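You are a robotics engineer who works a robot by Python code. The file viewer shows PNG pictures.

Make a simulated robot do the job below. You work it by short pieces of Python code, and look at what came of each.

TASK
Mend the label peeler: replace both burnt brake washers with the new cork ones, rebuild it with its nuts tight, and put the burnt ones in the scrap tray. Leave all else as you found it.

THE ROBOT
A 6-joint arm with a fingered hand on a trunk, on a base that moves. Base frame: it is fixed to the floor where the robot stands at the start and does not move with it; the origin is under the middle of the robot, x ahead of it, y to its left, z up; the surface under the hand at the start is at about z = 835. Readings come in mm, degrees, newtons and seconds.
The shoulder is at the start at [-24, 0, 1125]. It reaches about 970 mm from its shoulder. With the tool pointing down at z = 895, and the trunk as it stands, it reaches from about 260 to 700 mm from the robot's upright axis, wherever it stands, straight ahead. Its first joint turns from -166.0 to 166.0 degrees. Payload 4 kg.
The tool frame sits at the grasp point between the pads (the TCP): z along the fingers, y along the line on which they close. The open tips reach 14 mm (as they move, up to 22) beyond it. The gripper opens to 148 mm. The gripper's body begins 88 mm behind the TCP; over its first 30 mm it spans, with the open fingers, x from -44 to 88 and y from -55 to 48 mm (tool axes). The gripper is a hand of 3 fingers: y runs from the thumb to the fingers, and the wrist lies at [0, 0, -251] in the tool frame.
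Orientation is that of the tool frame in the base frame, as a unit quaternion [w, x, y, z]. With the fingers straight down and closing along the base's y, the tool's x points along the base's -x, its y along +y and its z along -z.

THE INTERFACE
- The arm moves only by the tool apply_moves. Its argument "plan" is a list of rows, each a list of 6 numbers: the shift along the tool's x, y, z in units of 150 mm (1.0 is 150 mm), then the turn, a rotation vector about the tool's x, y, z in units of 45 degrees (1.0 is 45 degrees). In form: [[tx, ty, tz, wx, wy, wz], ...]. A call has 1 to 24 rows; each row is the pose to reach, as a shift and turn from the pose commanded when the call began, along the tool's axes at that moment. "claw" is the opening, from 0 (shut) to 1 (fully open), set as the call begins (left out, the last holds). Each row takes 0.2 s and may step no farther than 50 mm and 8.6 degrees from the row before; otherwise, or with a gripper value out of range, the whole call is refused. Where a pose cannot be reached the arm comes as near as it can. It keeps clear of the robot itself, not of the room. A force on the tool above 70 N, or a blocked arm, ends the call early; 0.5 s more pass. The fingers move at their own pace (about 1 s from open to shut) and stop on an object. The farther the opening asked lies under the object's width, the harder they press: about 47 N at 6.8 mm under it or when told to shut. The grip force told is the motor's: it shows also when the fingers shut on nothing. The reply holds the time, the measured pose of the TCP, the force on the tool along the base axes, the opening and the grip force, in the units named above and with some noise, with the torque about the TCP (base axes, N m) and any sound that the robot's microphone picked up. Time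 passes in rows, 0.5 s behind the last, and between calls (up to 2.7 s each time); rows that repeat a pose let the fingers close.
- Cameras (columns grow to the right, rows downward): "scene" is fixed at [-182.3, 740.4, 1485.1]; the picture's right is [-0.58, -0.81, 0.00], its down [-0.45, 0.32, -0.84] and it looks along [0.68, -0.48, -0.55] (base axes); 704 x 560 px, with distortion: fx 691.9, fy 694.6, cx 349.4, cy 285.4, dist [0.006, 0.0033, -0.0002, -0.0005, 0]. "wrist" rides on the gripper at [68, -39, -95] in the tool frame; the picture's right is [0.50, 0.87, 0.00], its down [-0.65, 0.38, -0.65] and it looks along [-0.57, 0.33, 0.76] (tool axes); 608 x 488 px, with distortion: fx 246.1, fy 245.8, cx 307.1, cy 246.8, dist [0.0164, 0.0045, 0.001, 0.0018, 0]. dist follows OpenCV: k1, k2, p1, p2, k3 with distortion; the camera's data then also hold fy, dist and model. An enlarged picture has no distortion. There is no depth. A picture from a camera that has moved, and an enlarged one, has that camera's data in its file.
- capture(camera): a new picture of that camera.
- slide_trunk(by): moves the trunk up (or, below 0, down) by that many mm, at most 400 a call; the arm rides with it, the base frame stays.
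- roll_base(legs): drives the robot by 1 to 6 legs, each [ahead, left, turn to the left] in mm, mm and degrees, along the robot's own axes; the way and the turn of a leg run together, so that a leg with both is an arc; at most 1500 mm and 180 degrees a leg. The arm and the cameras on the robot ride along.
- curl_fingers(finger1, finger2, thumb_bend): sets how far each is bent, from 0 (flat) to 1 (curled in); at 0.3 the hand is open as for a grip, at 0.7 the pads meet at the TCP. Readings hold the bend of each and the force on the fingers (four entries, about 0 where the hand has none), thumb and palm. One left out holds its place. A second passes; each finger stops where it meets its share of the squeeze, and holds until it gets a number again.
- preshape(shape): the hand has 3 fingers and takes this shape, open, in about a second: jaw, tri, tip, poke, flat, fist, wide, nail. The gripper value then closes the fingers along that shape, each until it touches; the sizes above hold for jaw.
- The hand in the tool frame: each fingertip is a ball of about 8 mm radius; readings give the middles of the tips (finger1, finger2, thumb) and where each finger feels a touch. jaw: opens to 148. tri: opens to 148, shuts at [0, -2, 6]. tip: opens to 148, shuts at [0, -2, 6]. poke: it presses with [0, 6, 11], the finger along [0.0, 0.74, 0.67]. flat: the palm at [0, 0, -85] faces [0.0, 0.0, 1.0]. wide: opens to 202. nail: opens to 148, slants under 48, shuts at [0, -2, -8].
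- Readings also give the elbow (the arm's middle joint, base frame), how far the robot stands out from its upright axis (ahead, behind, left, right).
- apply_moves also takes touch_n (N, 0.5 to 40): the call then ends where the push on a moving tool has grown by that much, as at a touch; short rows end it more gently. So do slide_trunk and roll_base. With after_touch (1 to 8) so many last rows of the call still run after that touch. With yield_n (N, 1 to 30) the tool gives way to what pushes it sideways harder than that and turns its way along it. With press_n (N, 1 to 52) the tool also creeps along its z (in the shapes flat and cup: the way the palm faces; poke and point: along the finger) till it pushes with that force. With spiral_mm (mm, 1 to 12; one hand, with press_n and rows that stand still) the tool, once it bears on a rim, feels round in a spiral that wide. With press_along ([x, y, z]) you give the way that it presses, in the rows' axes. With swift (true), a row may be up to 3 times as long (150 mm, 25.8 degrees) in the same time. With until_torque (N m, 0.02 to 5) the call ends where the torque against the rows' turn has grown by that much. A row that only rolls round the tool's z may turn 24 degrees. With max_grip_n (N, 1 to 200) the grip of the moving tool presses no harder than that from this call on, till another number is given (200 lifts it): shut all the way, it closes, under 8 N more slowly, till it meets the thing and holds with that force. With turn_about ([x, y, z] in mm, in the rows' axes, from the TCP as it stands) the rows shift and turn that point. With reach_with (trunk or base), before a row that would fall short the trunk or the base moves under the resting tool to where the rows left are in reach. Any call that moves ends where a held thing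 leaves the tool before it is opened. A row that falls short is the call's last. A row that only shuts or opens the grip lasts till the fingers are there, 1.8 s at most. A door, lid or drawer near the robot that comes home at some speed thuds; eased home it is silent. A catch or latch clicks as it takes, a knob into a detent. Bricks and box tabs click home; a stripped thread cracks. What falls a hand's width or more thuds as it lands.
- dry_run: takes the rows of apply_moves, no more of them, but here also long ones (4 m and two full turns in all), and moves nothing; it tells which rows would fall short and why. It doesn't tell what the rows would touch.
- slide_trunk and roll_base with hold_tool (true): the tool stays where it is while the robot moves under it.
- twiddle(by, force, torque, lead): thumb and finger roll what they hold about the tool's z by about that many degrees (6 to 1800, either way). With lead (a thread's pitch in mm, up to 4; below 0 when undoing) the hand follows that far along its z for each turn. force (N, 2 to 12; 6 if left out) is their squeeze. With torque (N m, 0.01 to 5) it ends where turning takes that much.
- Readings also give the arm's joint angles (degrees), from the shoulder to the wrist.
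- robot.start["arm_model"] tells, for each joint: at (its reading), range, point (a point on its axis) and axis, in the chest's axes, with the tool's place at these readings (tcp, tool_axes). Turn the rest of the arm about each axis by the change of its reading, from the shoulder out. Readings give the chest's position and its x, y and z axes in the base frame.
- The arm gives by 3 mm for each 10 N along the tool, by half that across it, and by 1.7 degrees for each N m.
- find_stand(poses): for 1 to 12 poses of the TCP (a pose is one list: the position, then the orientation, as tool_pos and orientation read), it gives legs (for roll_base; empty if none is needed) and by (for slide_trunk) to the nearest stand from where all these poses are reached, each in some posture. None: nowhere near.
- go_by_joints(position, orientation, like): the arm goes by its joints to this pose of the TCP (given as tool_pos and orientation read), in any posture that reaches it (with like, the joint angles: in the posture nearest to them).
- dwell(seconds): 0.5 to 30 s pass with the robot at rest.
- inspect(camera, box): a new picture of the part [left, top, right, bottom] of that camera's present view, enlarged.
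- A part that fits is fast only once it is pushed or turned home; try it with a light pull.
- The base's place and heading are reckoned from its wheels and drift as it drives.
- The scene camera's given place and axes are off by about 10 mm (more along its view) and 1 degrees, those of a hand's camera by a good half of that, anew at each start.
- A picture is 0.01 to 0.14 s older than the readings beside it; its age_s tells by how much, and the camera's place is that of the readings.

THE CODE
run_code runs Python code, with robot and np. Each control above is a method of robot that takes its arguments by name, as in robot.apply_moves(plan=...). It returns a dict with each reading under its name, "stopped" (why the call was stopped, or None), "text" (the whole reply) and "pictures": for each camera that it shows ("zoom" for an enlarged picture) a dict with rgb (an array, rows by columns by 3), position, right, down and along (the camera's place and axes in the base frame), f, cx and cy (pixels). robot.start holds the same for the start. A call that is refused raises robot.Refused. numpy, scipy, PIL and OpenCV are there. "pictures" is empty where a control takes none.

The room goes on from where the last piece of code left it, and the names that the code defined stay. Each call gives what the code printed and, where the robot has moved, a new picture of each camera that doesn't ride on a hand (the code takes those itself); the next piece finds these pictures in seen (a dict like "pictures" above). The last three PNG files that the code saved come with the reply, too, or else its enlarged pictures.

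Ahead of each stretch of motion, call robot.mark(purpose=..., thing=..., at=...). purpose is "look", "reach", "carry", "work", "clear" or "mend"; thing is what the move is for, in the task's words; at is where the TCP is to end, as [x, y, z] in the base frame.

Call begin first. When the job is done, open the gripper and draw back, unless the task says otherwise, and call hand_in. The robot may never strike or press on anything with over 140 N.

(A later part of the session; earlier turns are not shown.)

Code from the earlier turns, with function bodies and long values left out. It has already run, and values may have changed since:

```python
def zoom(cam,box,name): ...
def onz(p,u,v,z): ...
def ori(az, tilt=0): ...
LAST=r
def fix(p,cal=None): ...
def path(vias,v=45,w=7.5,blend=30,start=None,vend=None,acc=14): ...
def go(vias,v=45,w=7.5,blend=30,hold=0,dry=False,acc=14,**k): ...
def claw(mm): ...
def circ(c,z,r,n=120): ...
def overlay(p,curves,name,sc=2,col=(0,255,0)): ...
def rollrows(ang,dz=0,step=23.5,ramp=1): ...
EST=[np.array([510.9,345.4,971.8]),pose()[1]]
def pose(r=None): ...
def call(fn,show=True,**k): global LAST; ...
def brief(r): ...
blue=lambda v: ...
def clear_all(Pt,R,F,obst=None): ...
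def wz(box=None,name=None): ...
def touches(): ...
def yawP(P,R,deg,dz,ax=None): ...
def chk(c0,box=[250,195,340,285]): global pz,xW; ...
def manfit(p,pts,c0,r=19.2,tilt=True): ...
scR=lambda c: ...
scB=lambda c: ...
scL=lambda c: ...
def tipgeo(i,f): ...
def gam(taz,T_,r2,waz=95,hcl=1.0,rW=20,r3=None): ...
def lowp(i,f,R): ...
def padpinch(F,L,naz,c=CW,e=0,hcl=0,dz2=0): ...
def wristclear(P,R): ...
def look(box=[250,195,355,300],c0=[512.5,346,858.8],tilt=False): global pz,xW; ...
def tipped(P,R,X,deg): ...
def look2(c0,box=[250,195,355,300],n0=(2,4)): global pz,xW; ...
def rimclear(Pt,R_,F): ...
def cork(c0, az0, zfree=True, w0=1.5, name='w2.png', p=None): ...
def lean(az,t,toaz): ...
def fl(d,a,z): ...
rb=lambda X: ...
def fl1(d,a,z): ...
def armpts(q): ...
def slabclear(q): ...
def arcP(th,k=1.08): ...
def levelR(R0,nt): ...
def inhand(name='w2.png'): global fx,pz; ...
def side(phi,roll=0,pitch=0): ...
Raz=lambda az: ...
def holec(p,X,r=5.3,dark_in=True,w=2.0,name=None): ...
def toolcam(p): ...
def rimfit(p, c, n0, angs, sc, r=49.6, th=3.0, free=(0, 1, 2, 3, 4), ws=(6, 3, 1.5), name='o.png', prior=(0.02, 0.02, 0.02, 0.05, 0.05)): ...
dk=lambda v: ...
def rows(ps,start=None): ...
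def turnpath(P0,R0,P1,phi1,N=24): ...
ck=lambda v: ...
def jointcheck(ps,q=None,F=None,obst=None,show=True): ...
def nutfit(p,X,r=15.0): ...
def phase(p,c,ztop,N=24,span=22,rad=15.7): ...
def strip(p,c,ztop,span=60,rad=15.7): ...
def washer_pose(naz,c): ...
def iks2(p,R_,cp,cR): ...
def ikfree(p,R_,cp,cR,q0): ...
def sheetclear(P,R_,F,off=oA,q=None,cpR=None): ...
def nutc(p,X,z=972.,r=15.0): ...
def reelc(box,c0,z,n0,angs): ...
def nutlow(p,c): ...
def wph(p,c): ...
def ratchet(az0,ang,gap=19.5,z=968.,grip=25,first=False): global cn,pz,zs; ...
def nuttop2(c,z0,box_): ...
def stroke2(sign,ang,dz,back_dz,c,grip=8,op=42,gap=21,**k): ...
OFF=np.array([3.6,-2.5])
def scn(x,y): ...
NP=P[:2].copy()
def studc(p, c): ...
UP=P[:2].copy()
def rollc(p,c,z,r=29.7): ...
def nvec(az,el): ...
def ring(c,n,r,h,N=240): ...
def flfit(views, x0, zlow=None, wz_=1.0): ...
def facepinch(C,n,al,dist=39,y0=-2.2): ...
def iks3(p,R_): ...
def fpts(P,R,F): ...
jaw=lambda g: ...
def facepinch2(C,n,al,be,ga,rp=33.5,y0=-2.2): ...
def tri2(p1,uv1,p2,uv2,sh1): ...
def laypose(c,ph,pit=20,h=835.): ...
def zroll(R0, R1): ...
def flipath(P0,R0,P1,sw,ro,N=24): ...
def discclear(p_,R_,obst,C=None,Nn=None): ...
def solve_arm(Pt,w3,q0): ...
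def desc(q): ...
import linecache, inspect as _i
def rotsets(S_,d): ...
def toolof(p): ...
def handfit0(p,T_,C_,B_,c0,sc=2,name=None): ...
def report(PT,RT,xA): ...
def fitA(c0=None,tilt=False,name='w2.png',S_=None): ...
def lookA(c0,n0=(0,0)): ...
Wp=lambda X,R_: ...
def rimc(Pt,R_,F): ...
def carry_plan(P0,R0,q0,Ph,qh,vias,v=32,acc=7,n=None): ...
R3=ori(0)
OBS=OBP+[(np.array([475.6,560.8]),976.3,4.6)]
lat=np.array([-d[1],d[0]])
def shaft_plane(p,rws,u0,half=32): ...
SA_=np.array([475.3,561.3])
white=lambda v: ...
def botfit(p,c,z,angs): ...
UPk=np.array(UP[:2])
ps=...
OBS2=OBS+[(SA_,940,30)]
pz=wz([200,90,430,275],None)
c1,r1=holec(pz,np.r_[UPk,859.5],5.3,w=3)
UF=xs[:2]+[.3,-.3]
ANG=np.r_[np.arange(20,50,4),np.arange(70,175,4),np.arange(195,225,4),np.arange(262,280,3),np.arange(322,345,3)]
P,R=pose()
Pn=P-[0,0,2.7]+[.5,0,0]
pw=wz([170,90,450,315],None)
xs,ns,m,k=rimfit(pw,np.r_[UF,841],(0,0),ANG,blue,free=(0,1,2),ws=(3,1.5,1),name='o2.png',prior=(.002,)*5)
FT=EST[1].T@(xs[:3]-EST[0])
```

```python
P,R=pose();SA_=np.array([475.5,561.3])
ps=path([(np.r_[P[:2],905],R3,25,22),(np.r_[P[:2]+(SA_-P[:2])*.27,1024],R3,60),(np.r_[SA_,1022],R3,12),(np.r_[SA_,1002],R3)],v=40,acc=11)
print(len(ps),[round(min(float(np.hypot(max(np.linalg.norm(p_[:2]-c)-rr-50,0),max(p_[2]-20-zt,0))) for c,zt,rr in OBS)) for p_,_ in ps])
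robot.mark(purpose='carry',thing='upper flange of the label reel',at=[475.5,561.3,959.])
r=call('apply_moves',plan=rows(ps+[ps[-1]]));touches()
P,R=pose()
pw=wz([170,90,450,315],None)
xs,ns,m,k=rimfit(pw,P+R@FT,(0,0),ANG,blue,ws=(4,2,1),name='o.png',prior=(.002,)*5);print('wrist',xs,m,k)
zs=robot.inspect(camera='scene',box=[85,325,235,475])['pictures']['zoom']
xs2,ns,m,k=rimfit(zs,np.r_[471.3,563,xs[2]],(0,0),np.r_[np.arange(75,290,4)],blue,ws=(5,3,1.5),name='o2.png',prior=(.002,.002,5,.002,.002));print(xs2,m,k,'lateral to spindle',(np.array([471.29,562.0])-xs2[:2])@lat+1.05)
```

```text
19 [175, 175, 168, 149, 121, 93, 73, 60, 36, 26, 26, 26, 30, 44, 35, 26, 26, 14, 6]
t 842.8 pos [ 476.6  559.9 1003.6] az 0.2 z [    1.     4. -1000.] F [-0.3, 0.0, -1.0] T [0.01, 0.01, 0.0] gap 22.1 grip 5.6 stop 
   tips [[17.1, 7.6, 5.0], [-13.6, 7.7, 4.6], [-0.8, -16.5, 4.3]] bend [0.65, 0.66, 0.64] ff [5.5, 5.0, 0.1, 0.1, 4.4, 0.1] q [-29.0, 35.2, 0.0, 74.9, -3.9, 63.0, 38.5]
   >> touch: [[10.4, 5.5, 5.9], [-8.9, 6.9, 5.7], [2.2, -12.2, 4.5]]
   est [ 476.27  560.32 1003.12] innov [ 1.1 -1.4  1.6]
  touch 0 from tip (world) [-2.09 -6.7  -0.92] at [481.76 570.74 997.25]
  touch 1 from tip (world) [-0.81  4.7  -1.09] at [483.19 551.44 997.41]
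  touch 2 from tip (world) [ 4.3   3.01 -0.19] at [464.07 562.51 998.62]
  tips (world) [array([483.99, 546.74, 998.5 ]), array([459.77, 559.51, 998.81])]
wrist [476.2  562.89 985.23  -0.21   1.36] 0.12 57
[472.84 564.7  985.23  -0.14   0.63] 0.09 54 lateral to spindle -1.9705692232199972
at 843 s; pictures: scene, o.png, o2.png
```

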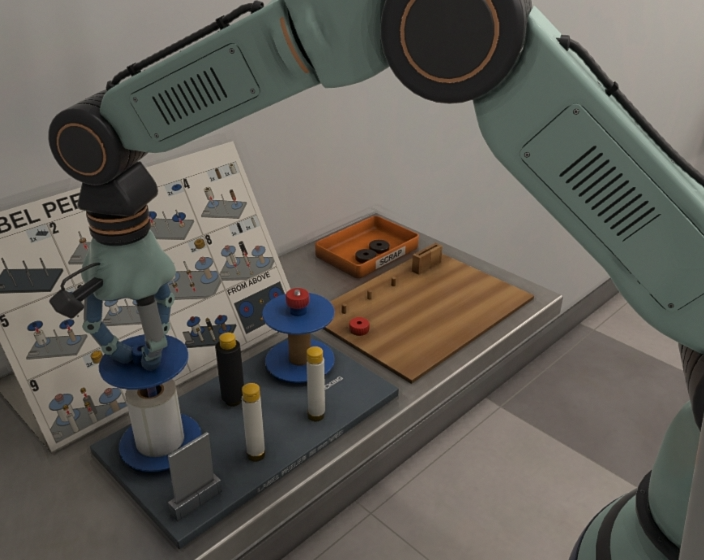

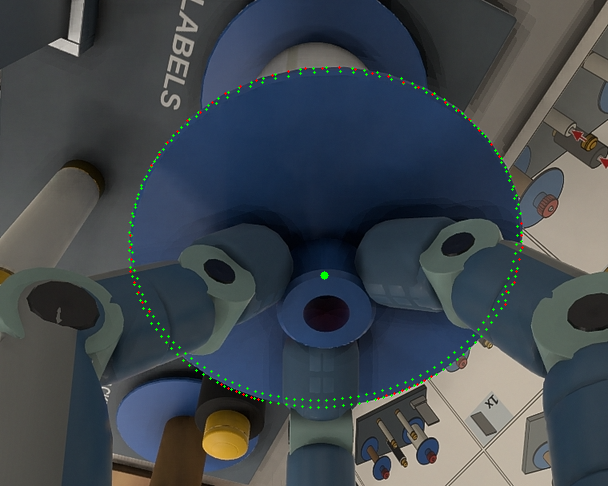

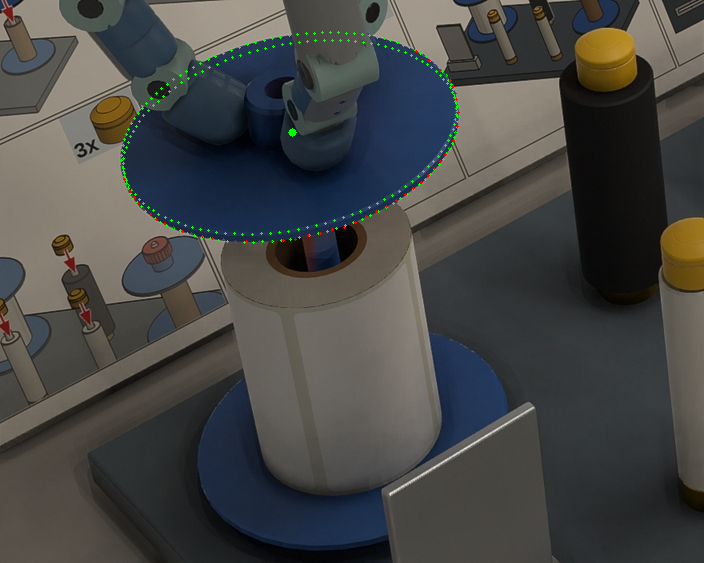

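```python
pw2=wz([240,70,400,198],None)
xl,ns,m,k=rimfit(pw2,np.r_[474.5,562,860.5],(0,0),np.arange(35,205,4),blue,free=(0,1),ws=(4,2,1),name='o.png',prior=(.002,)*5);print('lower',xl,m,k)
rr=np.array([np.cos(np.radians(30)),np.sin(np.radians(30))])
dl=(xl[:2]-xs[:2])@rr;print('wrist lateral',dl,'radial',(xl[:2]-xs[:2])@np.array([-.5,.866]))
print(np.linalg.solve(np.array([rr,lat]),[dl,-1.97]))
```

```text
lower [474.68 562.64 860.5    0.     0.  ] 0.08 43
wrist lateral -1.4407310602645365 radial 0.5468059927609301
[-0.58 -1.88]
at 843 s; pictures: o.png
```

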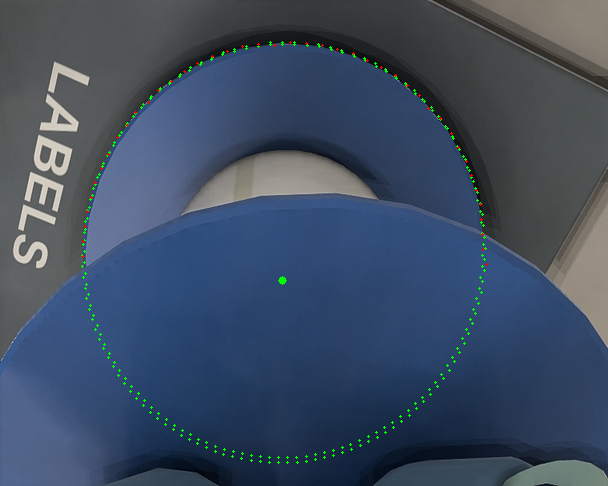

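```python
P,R=pose()
xy=P[:2]+[-1.0,-1.4]
zs_=[1002,999.5,997,994.5,991,986,981,977.5,975,972.5,968.5,964.5,961.5,959.5,958,956.8,955.6]
r=call('apply_moves',plan=rows([(np.r_[xy+(P[:2]-xy)*max(0,1-(i+1)/1.5),z],R3) for i,z in enumerate(zs_)]),touch_n=2.6)
touches()
pz=wz([170,90,450,315],'w1.png');zs=zoom('scene',[85,325,235,475],'z.png')
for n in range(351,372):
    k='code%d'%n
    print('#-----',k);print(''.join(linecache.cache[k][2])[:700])
```

```text
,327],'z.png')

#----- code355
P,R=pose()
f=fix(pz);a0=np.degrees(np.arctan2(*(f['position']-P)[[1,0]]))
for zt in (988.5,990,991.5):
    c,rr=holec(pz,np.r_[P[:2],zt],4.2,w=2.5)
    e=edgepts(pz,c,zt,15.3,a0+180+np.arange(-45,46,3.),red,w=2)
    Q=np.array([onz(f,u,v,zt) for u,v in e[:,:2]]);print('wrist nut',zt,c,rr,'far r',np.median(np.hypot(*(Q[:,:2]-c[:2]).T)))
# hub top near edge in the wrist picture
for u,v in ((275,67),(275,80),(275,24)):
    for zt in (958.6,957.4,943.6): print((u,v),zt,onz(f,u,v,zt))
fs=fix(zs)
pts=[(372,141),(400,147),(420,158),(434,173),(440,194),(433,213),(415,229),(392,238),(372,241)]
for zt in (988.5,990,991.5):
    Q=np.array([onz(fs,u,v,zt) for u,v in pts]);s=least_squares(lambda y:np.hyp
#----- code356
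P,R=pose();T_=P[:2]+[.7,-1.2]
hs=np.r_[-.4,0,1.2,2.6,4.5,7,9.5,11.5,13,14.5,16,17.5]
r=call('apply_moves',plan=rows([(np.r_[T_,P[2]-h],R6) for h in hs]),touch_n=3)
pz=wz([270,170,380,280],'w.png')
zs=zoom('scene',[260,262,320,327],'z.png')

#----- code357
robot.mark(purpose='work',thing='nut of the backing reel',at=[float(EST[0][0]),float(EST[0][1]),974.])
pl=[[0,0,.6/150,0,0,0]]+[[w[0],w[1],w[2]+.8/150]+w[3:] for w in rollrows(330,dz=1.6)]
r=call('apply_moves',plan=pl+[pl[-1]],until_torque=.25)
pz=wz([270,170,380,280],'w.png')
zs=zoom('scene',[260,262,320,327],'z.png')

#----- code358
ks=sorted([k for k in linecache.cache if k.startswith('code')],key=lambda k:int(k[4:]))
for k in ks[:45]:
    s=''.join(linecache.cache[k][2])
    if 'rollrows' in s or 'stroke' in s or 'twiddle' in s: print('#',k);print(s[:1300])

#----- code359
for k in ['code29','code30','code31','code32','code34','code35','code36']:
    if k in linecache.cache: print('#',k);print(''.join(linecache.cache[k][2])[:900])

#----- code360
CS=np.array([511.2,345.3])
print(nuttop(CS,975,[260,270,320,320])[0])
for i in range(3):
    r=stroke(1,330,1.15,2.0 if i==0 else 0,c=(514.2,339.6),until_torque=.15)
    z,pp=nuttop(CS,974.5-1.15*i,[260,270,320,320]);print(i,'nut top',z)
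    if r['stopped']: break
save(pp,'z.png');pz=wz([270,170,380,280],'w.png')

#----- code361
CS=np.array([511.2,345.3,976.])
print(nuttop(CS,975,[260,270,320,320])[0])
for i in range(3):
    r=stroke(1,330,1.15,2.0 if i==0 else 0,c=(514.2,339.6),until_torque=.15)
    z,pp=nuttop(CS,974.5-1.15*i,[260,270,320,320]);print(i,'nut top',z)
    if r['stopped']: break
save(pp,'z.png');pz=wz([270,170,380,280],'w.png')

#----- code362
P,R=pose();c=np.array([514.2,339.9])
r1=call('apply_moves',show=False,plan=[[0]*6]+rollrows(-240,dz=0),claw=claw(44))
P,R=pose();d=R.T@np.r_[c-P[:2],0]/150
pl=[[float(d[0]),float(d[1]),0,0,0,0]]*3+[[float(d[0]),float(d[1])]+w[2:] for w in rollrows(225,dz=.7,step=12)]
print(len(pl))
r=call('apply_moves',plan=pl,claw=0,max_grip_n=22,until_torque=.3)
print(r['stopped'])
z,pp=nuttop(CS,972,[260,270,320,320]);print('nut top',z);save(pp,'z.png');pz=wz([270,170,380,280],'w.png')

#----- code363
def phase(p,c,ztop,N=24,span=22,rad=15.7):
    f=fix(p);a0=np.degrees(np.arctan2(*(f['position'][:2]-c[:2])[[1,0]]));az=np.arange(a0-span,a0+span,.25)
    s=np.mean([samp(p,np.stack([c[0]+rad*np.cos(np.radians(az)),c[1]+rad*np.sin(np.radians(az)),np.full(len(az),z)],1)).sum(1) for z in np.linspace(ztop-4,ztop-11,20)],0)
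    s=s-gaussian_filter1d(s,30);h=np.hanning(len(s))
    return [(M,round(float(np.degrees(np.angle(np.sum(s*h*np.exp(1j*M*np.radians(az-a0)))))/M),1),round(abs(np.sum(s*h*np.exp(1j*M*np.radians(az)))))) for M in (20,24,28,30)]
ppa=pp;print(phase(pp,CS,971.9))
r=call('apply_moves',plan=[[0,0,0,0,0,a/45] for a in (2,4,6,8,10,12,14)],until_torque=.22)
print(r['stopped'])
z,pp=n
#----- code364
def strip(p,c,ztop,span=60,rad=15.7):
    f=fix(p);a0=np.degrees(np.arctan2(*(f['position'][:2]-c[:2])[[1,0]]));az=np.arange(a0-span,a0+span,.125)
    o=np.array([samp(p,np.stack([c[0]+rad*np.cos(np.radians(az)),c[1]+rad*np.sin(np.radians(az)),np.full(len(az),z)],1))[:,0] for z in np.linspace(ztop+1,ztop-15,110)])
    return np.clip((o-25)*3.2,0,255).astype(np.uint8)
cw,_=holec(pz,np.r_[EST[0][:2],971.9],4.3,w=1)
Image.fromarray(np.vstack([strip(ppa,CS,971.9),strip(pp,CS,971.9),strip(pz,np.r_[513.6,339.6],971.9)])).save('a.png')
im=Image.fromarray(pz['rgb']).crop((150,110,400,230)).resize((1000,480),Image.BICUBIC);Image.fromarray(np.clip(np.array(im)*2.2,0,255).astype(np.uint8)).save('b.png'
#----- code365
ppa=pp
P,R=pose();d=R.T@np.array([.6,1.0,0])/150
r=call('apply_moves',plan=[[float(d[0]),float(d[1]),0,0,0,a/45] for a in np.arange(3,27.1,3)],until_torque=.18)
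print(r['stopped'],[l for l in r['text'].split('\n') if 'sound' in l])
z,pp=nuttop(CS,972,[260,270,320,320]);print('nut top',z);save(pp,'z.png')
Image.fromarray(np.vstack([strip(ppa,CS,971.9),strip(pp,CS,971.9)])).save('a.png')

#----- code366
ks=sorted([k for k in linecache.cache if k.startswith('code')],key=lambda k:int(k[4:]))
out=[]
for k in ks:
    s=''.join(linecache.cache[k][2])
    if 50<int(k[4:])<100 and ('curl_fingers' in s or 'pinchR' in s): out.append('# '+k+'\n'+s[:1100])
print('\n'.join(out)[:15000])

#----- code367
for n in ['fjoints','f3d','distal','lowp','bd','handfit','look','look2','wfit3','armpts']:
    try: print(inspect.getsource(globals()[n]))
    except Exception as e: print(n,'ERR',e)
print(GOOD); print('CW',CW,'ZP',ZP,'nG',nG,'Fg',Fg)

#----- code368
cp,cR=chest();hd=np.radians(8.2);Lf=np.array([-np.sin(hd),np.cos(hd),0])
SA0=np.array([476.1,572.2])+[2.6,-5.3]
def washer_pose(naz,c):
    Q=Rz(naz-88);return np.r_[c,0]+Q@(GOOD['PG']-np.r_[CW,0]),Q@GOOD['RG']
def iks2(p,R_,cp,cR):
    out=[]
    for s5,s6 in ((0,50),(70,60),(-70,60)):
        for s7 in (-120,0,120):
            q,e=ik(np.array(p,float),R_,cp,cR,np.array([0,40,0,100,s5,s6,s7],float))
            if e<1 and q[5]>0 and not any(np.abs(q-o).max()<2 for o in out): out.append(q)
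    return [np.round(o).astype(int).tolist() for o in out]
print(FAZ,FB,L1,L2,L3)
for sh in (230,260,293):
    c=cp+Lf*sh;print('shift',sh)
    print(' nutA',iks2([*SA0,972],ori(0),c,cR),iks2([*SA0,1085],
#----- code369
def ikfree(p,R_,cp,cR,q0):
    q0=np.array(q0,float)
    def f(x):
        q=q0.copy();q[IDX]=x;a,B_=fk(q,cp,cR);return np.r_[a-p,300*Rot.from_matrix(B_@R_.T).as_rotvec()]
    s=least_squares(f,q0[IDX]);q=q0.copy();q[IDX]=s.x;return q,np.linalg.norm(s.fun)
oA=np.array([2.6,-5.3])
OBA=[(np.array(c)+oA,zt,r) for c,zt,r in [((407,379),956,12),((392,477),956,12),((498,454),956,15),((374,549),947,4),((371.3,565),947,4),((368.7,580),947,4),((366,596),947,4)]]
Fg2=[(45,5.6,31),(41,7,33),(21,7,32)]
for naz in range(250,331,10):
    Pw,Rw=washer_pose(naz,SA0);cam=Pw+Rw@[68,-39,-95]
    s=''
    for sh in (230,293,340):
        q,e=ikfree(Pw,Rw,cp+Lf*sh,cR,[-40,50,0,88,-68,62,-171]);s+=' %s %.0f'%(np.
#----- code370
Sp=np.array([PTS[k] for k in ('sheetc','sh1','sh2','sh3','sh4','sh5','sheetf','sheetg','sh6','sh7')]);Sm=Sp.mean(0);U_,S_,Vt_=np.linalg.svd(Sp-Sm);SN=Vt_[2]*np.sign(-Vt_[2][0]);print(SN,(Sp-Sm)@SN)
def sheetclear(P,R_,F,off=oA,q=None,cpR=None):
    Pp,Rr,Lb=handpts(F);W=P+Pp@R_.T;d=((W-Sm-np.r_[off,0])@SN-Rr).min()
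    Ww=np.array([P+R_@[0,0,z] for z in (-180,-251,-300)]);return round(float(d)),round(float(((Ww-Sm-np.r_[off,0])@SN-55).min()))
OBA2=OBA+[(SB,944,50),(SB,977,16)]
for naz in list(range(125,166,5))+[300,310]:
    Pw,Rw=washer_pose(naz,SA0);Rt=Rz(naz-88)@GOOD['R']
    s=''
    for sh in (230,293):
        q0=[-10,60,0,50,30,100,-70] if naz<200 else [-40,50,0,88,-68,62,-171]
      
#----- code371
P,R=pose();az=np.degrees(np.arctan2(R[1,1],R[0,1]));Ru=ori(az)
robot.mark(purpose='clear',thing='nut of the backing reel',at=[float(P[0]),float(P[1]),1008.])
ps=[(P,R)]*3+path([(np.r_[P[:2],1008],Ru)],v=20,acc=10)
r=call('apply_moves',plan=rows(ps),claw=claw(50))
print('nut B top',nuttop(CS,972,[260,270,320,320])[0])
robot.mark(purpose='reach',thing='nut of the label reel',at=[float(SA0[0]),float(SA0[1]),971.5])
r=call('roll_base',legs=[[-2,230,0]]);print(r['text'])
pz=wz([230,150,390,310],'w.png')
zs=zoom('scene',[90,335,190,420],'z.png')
at 847 s; pictures: scene, w1.png, z.png
```

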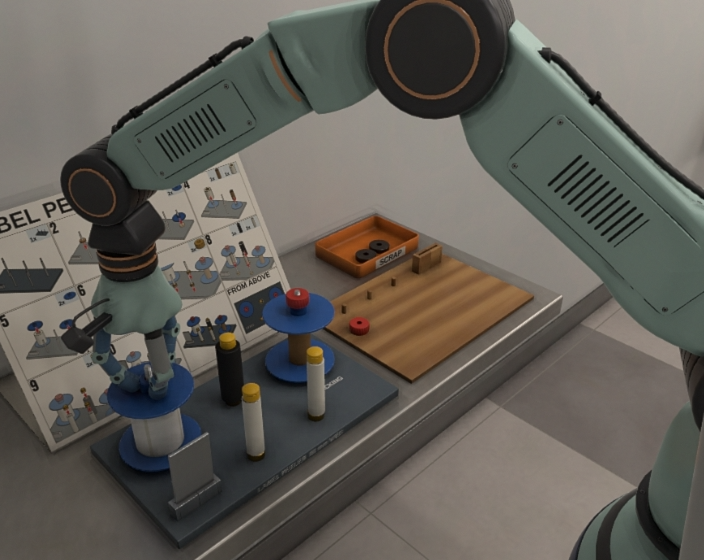

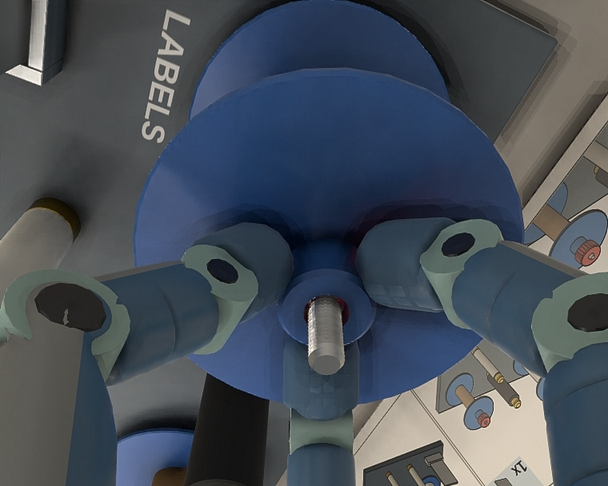

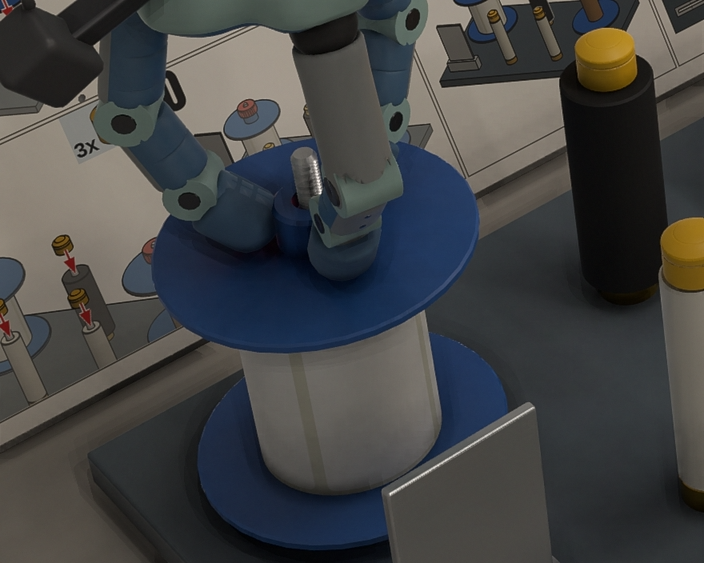

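```python
brief(LAST)
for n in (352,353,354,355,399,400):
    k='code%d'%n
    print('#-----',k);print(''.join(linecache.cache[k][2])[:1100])
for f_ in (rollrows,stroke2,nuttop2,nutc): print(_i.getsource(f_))
zn=zoom('scene',[335,305,385,345],'z.png')
```

```text
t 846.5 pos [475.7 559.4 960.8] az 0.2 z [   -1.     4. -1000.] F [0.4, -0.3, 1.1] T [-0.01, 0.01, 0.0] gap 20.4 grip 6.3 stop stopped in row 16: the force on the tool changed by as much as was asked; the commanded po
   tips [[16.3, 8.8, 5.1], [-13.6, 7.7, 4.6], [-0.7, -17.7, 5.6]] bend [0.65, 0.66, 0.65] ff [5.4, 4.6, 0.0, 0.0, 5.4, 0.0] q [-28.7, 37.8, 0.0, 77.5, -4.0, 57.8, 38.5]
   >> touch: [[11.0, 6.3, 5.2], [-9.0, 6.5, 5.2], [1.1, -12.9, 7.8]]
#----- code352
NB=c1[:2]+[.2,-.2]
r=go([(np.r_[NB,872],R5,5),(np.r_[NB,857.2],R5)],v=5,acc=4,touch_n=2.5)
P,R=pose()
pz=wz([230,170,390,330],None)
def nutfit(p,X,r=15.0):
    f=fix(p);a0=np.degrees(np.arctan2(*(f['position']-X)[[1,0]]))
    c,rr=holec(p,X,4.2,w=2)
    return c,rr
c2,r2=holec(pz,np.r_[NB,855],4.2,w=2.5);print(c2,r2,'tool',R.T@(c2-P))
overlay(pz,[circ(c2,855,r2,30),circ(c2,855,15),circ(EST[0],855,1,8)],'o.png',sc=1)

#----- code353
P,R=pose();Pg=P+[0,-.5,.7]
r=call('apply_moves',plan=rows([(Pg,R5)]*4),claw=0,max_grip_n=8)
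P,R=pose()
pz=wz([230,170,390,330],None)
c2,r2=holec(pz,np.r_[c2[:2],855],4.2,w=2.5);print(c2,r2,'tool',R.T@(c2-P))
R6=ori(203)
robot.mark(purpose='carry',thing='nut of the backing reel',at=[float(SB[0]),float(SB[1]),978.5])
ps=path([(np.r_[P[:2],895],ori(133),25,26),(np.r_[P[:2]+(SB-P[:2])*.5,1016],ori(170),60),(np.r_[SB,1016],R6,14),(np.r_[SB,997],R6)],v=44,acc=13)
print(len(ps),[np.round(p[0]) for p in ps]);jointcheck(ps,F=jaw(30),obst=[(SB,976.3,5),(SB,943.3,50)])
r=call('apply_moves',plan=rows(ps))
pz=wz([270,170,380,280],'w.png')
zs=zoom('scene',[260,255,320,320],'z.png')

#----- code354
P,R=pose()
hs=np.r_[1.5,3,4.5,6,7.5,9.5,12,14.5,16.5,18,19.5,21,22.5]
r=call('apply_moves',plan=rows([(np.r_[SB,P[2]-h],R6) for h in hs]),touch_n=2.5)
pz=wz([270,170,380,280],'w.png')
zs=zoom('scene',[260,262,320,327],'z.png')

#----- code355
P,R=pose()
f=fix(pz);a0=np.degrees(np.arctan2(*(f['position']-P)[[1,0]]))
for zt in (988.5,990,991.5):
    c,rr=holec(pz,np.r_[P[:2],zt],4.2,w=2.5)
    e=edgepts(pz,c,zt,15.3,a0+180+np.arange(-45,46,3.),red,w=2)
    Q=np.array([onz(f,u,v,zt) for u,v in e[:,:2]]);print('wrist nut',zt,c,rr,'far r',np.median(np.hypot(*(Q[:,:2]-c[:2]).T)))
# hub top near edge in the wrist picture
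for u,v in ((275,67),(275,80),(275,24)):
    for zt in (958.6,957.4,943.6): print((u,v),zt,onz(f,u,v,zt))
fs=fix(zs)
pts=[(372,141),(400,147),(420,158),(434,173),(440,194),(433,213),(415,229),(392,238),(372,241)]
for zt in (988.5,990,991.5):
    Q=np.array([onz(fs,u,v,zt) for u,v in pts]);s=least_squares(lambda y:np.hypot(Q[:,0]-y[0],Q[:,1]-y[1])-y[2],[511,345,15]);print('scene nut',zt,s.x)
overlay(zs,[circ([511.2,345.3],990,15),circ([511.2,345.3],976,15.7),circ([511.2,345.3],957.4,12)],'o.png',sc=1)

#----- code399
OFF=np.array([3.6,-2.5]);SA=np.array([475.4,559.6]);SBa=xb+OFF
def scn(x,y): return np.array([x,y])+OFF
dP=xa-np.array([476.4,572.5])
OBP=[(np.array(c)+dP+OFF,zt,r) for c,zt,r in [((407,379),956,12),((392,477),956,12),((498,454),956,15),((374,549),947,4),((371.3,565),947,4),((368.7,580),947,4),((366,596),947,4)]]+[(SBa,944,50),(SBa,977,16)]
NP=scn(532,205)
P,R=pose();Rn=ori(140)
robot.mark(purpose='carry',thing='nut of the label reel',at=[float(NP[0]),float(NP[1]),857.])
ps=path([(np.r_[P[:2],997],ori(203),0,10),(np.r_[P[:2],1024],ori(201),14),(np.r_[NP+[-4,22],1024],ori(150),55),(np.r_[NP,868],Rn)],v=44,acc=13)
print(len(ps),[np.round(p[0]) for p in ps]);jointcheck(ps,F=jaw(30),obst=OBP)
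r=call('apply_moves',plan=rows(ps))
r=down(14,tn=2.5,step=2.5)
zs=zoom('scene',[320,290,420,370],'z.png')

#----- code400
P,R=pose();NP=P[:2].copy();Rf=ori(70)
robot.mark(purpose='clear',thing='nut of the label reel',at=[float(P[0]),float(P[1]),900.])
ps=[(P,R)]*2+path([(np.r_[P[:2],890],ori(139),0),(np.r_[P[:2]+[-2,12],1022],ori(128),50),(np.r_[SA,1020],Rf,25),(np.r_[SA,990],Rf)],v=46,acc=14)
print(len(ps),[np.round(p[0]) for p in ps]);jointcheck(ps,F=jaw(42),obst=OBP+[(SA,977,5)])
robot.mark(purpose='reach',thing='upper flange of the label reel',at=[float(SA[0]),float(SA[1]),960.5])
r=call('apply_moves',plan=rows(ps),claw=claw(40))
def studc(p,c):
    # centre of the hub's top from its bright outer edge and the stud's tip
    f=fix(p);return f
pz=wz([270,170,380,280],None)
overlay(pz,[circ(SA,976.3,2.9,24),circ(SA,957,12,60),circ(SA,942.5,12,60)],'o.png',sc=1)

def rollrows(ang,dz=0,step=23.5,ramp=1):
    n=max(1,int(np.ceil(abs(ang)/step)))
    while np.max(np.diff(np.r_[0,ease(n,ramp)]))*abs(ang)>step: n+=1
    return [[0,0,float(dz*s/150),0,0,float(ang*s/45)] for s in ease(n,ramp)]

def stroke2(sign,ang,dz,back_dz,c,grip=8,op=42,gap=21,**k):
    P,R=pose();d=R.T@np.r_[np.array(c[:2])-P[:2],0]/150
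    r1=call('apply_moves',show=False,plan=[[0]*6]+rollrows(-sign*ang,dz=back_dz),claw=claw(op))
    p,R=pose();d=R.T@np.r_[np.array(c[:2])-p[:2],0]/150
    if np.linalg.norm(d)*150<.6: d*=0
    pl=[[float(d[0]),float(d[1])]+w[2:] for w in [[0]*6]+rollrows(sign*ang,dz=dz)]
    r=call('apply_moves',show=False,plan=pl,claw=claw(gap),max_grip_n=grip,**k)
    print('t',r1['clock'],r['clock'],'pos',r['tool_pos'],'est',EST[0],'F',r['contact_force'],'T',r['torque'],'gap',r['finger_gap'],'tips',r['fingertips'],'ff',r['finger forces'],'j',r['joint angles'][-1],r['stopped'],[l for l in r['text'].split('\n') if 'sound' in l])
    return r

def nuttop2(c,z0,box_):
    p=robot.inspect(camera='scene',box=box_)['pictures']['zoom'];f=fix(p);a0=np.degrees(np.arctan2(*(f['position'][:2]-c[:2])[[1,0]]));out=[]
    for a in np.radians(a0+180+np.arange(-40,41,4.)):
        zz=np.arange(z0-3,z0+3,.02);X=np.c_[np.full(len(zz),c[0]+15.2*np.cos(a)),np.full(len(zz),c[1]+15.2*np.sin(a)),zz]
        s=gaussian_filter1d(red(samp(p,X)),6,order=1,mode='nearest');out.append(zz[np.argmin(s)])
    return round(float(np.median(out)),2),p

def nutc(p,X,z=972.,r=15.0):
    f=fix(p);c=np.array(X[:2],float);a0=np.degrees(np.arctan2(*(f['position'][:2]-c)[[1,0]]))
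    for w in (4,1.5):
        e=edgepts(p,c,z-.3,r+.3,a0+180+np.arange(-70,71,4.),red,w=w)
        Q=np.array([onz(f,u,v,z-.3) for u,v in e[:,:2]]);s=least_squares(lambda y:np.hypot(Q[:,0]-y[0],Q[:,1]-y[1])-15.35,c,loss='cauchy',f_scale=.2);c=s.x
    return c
at 847 s; pictures: z.png
```

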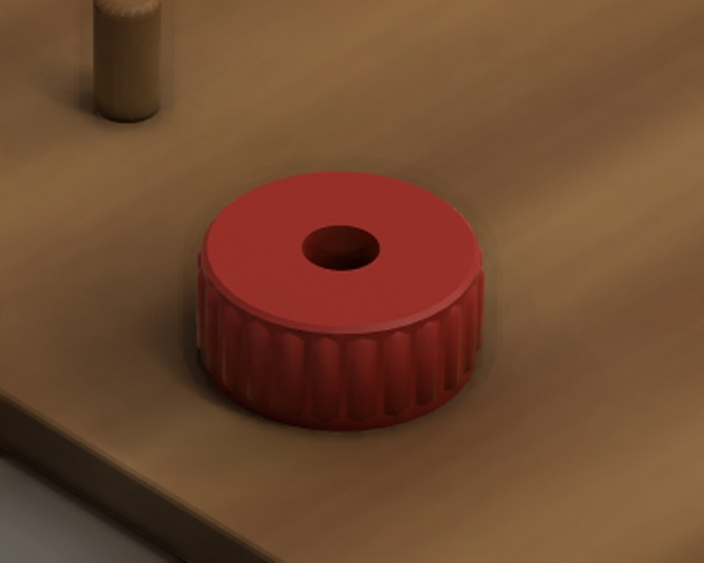

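```python
P,R=pose()
print('stud (ori 0)',onz(fix(pz),326,357,976.3))
NB=np.array(NP[:2]);R5=ori(140)
hu=holec(zn,onz(fix(zn),341,247,855),4.2,w=2);print(hu,hu[0][:2]+OFF[:2],NB)
ps=[(P,R)]*2+path([(np.r_[P[:2],992],ori(10),0),(np.r_[P[:2]+[2,-16],1016],ori(22),14),(np.r_[NB+[-3,30],1016],ori(105),50),(np.r_[NB,884],R5)],v=46,w=8.4,acc=15)
OBS2=OBS+[(SA_,944,50),(SA_,958,12)]
print(len(ps),[round(min(clear_all(p_,R_,jaw(46),OBS2))) for p_,R_ in ps]);jointcheck(ps)
assert len(ps)<=24
robot.mark(purpose='clear',thing='upper flange of the label reel',at=[float(P[0]),float(P[1]),1000.])
robot.mark(purpose='reach',thing='nut of the label reel',at=[float(NB[0]),float(NB[1]),858.])
r=call('apply_moves',plan=rows(ps),claw=claw(46))
pz=wz([230,150,390,310],None)
c1,r1=holec(pz,np.r_[NB,855],4.2,w=2.5);print(c1,r1,nutc(pz,c1,855))
overlay(pz,[circ(c1,855,r1,30),circ(c1,855,15),circ(EST[0],855,1,8)],'o.png',sc=1)
zs=robot.inspect(camera='scene',box=[85,345,225,475])['pictures']['zoom']
xs2,ns,m,k=rimfit(zs,np.r_[471.0,563.2,941.7],(0,0),np.r_[np.arange(-100,130,4)],blue,free=(0,1,2),ws=(4,2,1.5),name='o2.png',prior=(.002,)*5);print(xs2,m,k)
xs2,ns,m,k=rimfit(zs,np.r_[471.0,563.2,941.7],(0,0),np.r_[np.arange(-100,130,4)],blue,free=(2,3,4),ws=(4,2,1.5),name='o2.png',prior=(.002,)*5);print(xs2,m,k)
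```

```text
stud (ori 0) [475.07 562.45 976.3 ]
(array([534.02, 206.99, 855.  ]), np.float64(4.28)) [537.62 204.49] [535.1 202.2]
22 [2, 2, 8, 16, 18, 24, 28, 45, 44, 43, 31, 24, 26, 25, 38, 55, 48, 39, 29, 21, 21, 22]
22 max joint step 11.7 err 0.0 clear 1000000000.0 end [   8.   36.    0.   94.    2.   42. -141.] min|q6| 42
t 852.2 pos [532.4 202.8 884.7] az 139.5 z [   -3.    -3. -1000.] F [0.7, 0.6, -0.1] T [0.02, 0.02, 0.03] gap 46.6 grip 0.0 stop 
   tips [[27.4, 15.1, 5.8], [-26.4, 15.7, 5.3], [0.2, -30.8, 6.0]] bend [0.58, 0.58, 0.57] ff [0.0, 0.0, 0.0, 0.0, 0.0, 0.0] q [8.3, 36.2, 0.0, 94.4, 1.4, 42.0, -140.8]
   est [533.21 202.62 884.49] innov [-2.7  0.6  0.7]
[536.67 203.14 855.  ] 4.32 [536.6  202.72]
[472.05 563.2  941.73   0.     0.  ] 0.09 58
[471.   563.2  942.28   0.32  -0.39] 0.07 58
at 852 s; pictures: scene, o.png, o2.png
```

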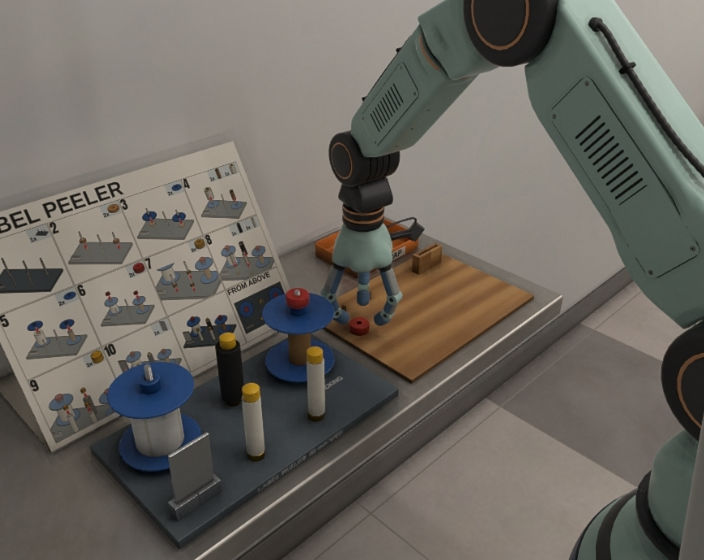

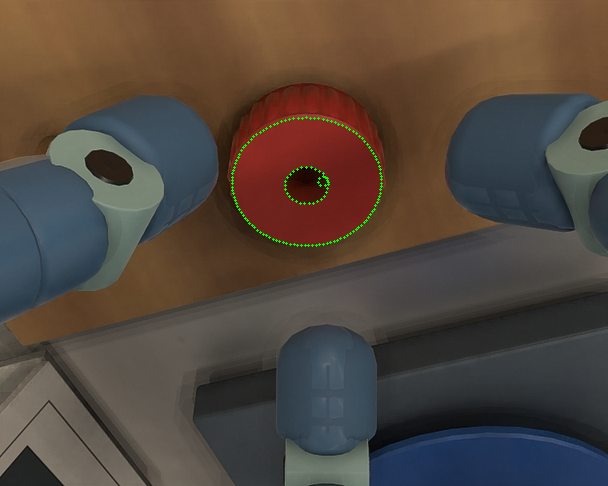

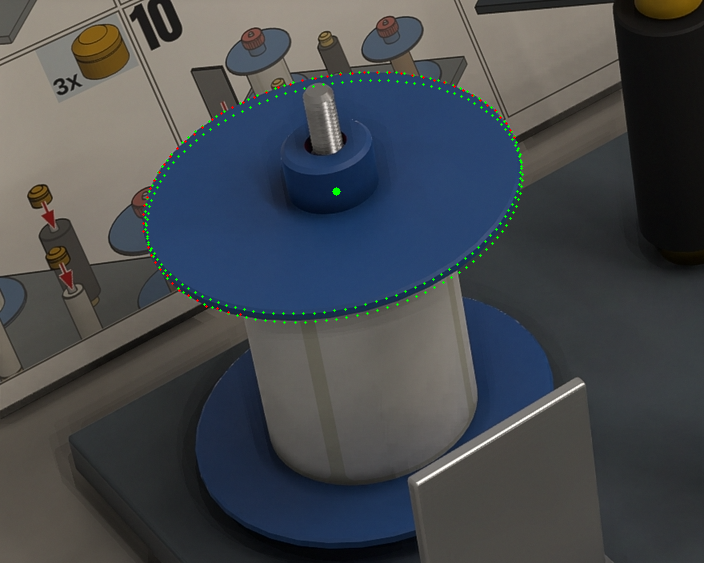

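```python
NB=np.array([536.6,202.8])
r=go([(np.r_[NB,873],R5,5),(np.r_[NB,856.8],R5)],v=5,acc=4,touch_n=2.5);touches()
P,R=pose();Pg=P+[0,0,.7 if LAST['stopped'] else 0]
r=call('apply_moves',plan=rows([(Pg,R5)]*4),claw=claw(21),max_grip_n=8);touches()
P,R=pose()
pz=wz([230,170,390,330],None)
c2,r2=holec(pz,np.r_[NB,855],4.2,w=2.5);print(c2,r2,'tool',R.T@(c2-P))
overlay(pz,[circ(c2,855,r2,30),circ(c2,855,15),circ(EST[0],855,1,8)],'o.png',sc=1)
```

```text
t 854.3 pos [536.1 202.3 856.9] az 140.2 z [   -4.    -2. -1000.] F [-1.4, -0.2, -0.1] T [0.02, 0.02, -0.04] gap 46.6 grip 0.0 stop stopped in row 6: the force on the tool changed by as much as was asked; the commanded pos
   tips [[27.2, 15.8, 5.6], [-26.4, 15.7, 5.3], [0.2, -30.8, 6.0]] bend [0.58, 0.58, 0.57] ff [0.2, 0.0, 0.0, 0.0, 0.0, 0.1] q [8.2, 39.4, 0.0, 93.4, 1.4, 39.7, -141.2]
   est [536.1 202.3 856.9] innov None
  tips (world) [array([540.94, 232.62, 851.53]), array([559.6 , 182.4 , 850.85])]
t 855.2 pos [536.5 202.4 857.2] az 139.8 z [    5.    -2. -1000.] F [0.2, 0.1, 0.1] T [0.01, 0.0, -0.01] gap 30.4 grip 7.8 stop 
   tips [[17.8, 10.5, 5.1], [-18.0, 10.2, 4.8], [-0.5, -20.8, 5.1]] bend [0.63, 0.63, 0.62] ff [6.0, 6.1, 0.0, 0.1, 5.6, 0.1] q [8.2, 39.2, 0.0, 93.8, 1.5, 39.0, -141.1]
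   >> mean force: [0.15, 0.31, 0.23]
   >> touch: [[12.9, 6.9, 4.6], [-13.3, 7.9, 4.8], [1.0, -15.2, 5.5]]
   est [536.26 202.34 857.44] innov [ 0.4  0.1 -0.4]
  touch 0 from tip (world) [5.91 1.43 0.51] at [522.69 196.91 852.81]
  touch 1 from tip (world) [-1.27 -5.08  0.  ] at [538.8  217.6  852.63]
  touch 2 from tip (world) [-5.25  2.46 -0.42] at [547.26 191.78 851.98]
  tips (world) [array([540.07, 222.67, 852.63]), array([552.51, 189.32, 852.4 ])]
[536.01 202.25 855.  ] 4.37 tool [0.23 0.14 2.44]
at 855 s; pictures: scene, o.png
```

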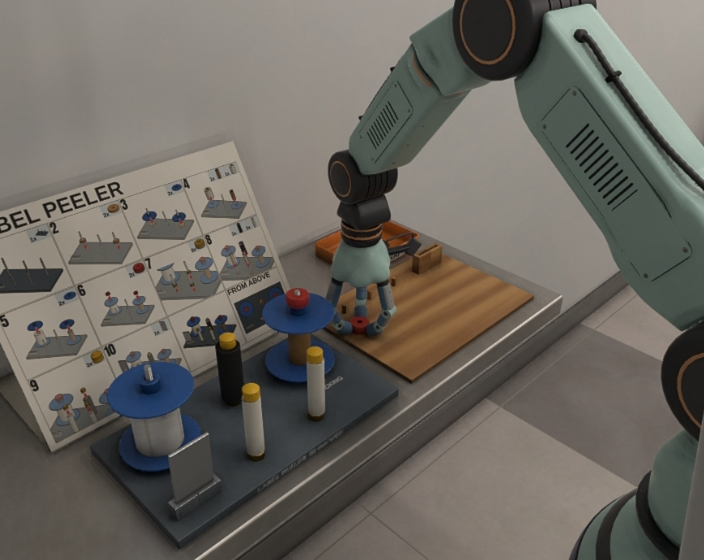

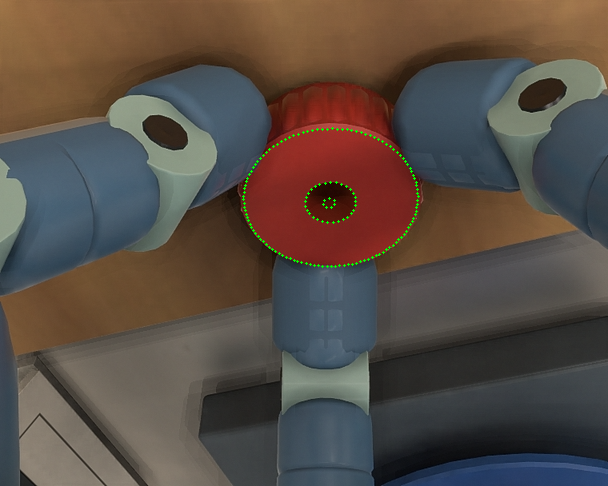

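```python
P,R=pose();R6=ori(203);SN_=np.array([475.0,561.2])
ps=path([(np.r_[P[:2],930],ori(143),20,30),(np.r_[P[:2]+(SN_-P[:2])*.08,1020],ori(155),45),(np.r_[SN_,1018],R6,14),(np.r_[SN_,997],R6)],v=42,w=8,acc=12)
print(len(ps),[round(min(clear_all(p_,R_,jaw(30),OBS2))) for p_,R_ in ps],[sheetclear(p_,R_,jaw(30),OFF)[0] for p_,R_ in ps]);jointcheck(ps)
robot.mark(purpose='carry',thing='nut of the label reel',at=[float(SN_[0]),float(SN_[1]),979.])
r=call('apply_moves',plan=rows(ps+[ps[-1]]))
pz=wz([260,160,390,290],'w.png')
zs=zoom('scene',[112,330,187,405],'z.png')
```

```text
16 [26, 25, 26, 36, 46, 52, 30, 28, 28, 42, 46, 46, 34, 29, 21, 15] [70, 80, 94, 108, 125, 138, 140, 139, 138, 137, 137, 137, 138, 139, 133, 129]
16 max joint step 4.5 err 0.0 clear 1000000000.0 end [ -29.   36.    0.   75.   -4.   63. -164.] min|q6| 40
t 858.8 pos [475.1 562.2 995.8] az -156.8 z [   -1.     3. -1000.] F [0.2, 0.2, -0.6] T [0.01, 0.03, 0.0] gap 30.1 grip 8.3 stop 
   tips [[17.8, 10.5, 5.1], [-18.0, 10.2, 4.8], [-0.5, -20.8, 5.1]] bend [0.63, 0.63, 0.62] ff [6.0, 6.0, 0.0, 0.0, 5.6, 0.0] q [-29.1, 35.6, 0.0, 75.3, -4.1, 62.4, -164.3]
   >> touch: [[12.6, 7.5, 4.4], [-12.5, 8.0, 4.5], [0.3, -15.2, 5.3]]
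   est [475.07 561.9  996.16] innov [ 0.1  1.  -1.2]
at 859 s; pictures: scene, w.png, z.png
```

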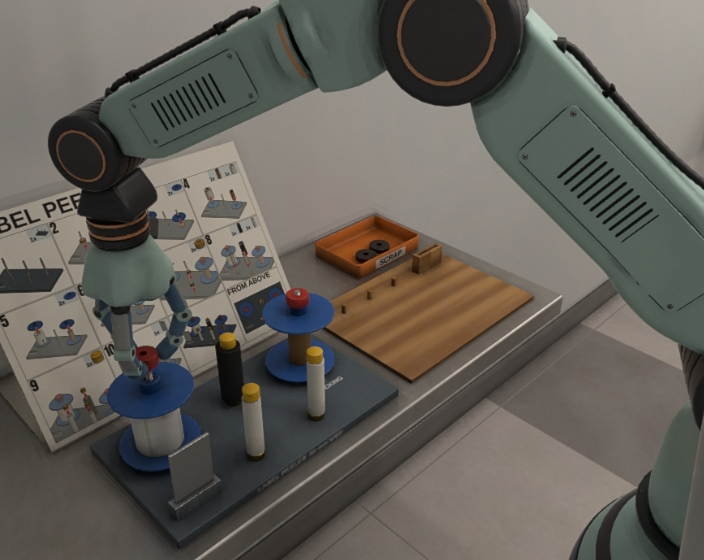

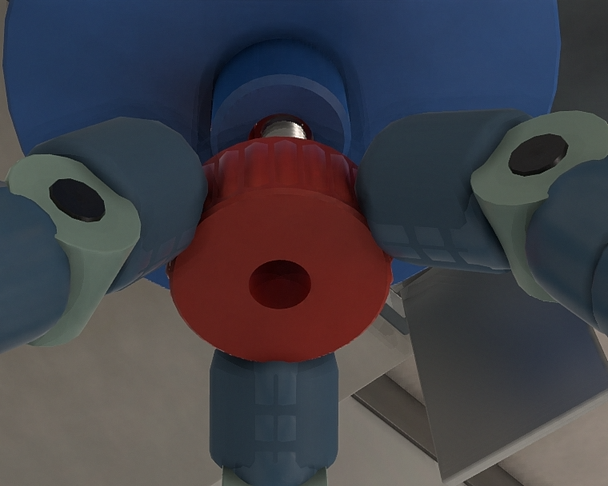

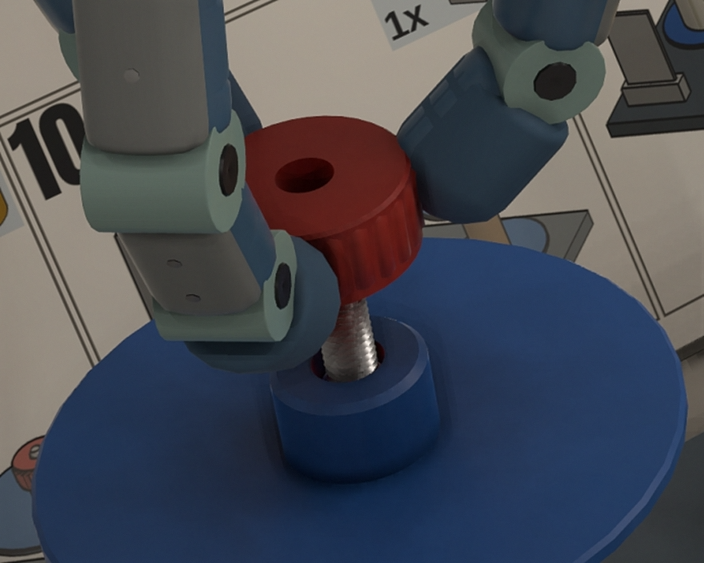

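```python
P,R=pose();f=fix(pz);fs=fix(zs)
zt=P[2]-2.44
cw,rw=holec(pz,np.r_[P[:2],zt],4.3,w=1.5);print('wrist nut',cw,rw,nutc(pz,cw,zt))
ucam=np.array([np.cos(np.radians(323)),np.sin(np.radians(323))])
for zh in (956.5,957.5,958.5):
    print(zh,'stud near edge',onz(f,284.5,120.5,zh)[:2]-3.95*ucam,'hub hole near edge',onz(f,282,114.5,zh)[:2]-5.35*ucam,'hub top',onz(f,280,88,zh)[:2]-10.8*ucam)
for dz in (-1,0,1):
    cs,rs=holec(zs,onz(fs,304.5,175,zt+dz),4.3,w=1);print('scene nut',cs,rs,nutc(zs,cs,zt+dz))
for zh in (956.5,957.5,958.5): print('scene stud',onz(fs,349.5,362,zh),'hub hole',onz(fs,348.5,361,zh))
print('lateral stud-nut',(onz(fs,349.5,362,957.5)[:2]-onz(fs,304.5,175,zt)[:2])@lat,(onz(fs,345,335,963)[:2]-onz(fs,304.5,175,zt)[:2])@lat)
sc_=onz(fs,349.5,362,957.5)
overlay(zs,[circ(sc_,957.5,3.95,30),circ(sc_,957.5,10.8),circ(sc_,zt,4.3,30),circ(sc_,zt,15),circ(sc_,zt-13.2,15.3)],'o.png',sc=2)
```

```text
wrist nut [474.69 561.1  993.72] 4.36 [474.83 561.03]
956.5 stud near edge [475.17 558.99] hub hole near edge [475.21 559.53] hub top [474.94 560.33]
957.5 stud near edge [475.62 558.7 ] hub hole near edge [475.65 559.25] hub top [475.35 560.06]
958.5 stud near edge [476.08 558.41] hub hole near edge [476.09 558.96] hub top [475.77 559.79]
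scene nut [475.57 563.55 992.72] 4.32 [475.35 563.62]
scene nut [474.26 563.92 993.72] 4.31 [474. 564.]
scene nut [472.95 564.28 994.72] 4.3 [472.65 564.38]
scene stud [473.77 562.54 956.5 ] hub hole [474.09 562.58 956.5 ]
scene stud [472.56 562.89 957.5 ] hub hole [472.88 562.92 957.5 ]
scene stud [471.34 563.24 958.5 ] hub hole [471.66 563.27 958.5 ]
lateral stud-nut -1.3774045634330796 -1.4662949600205253
at 859 s; pictures: o.png
```

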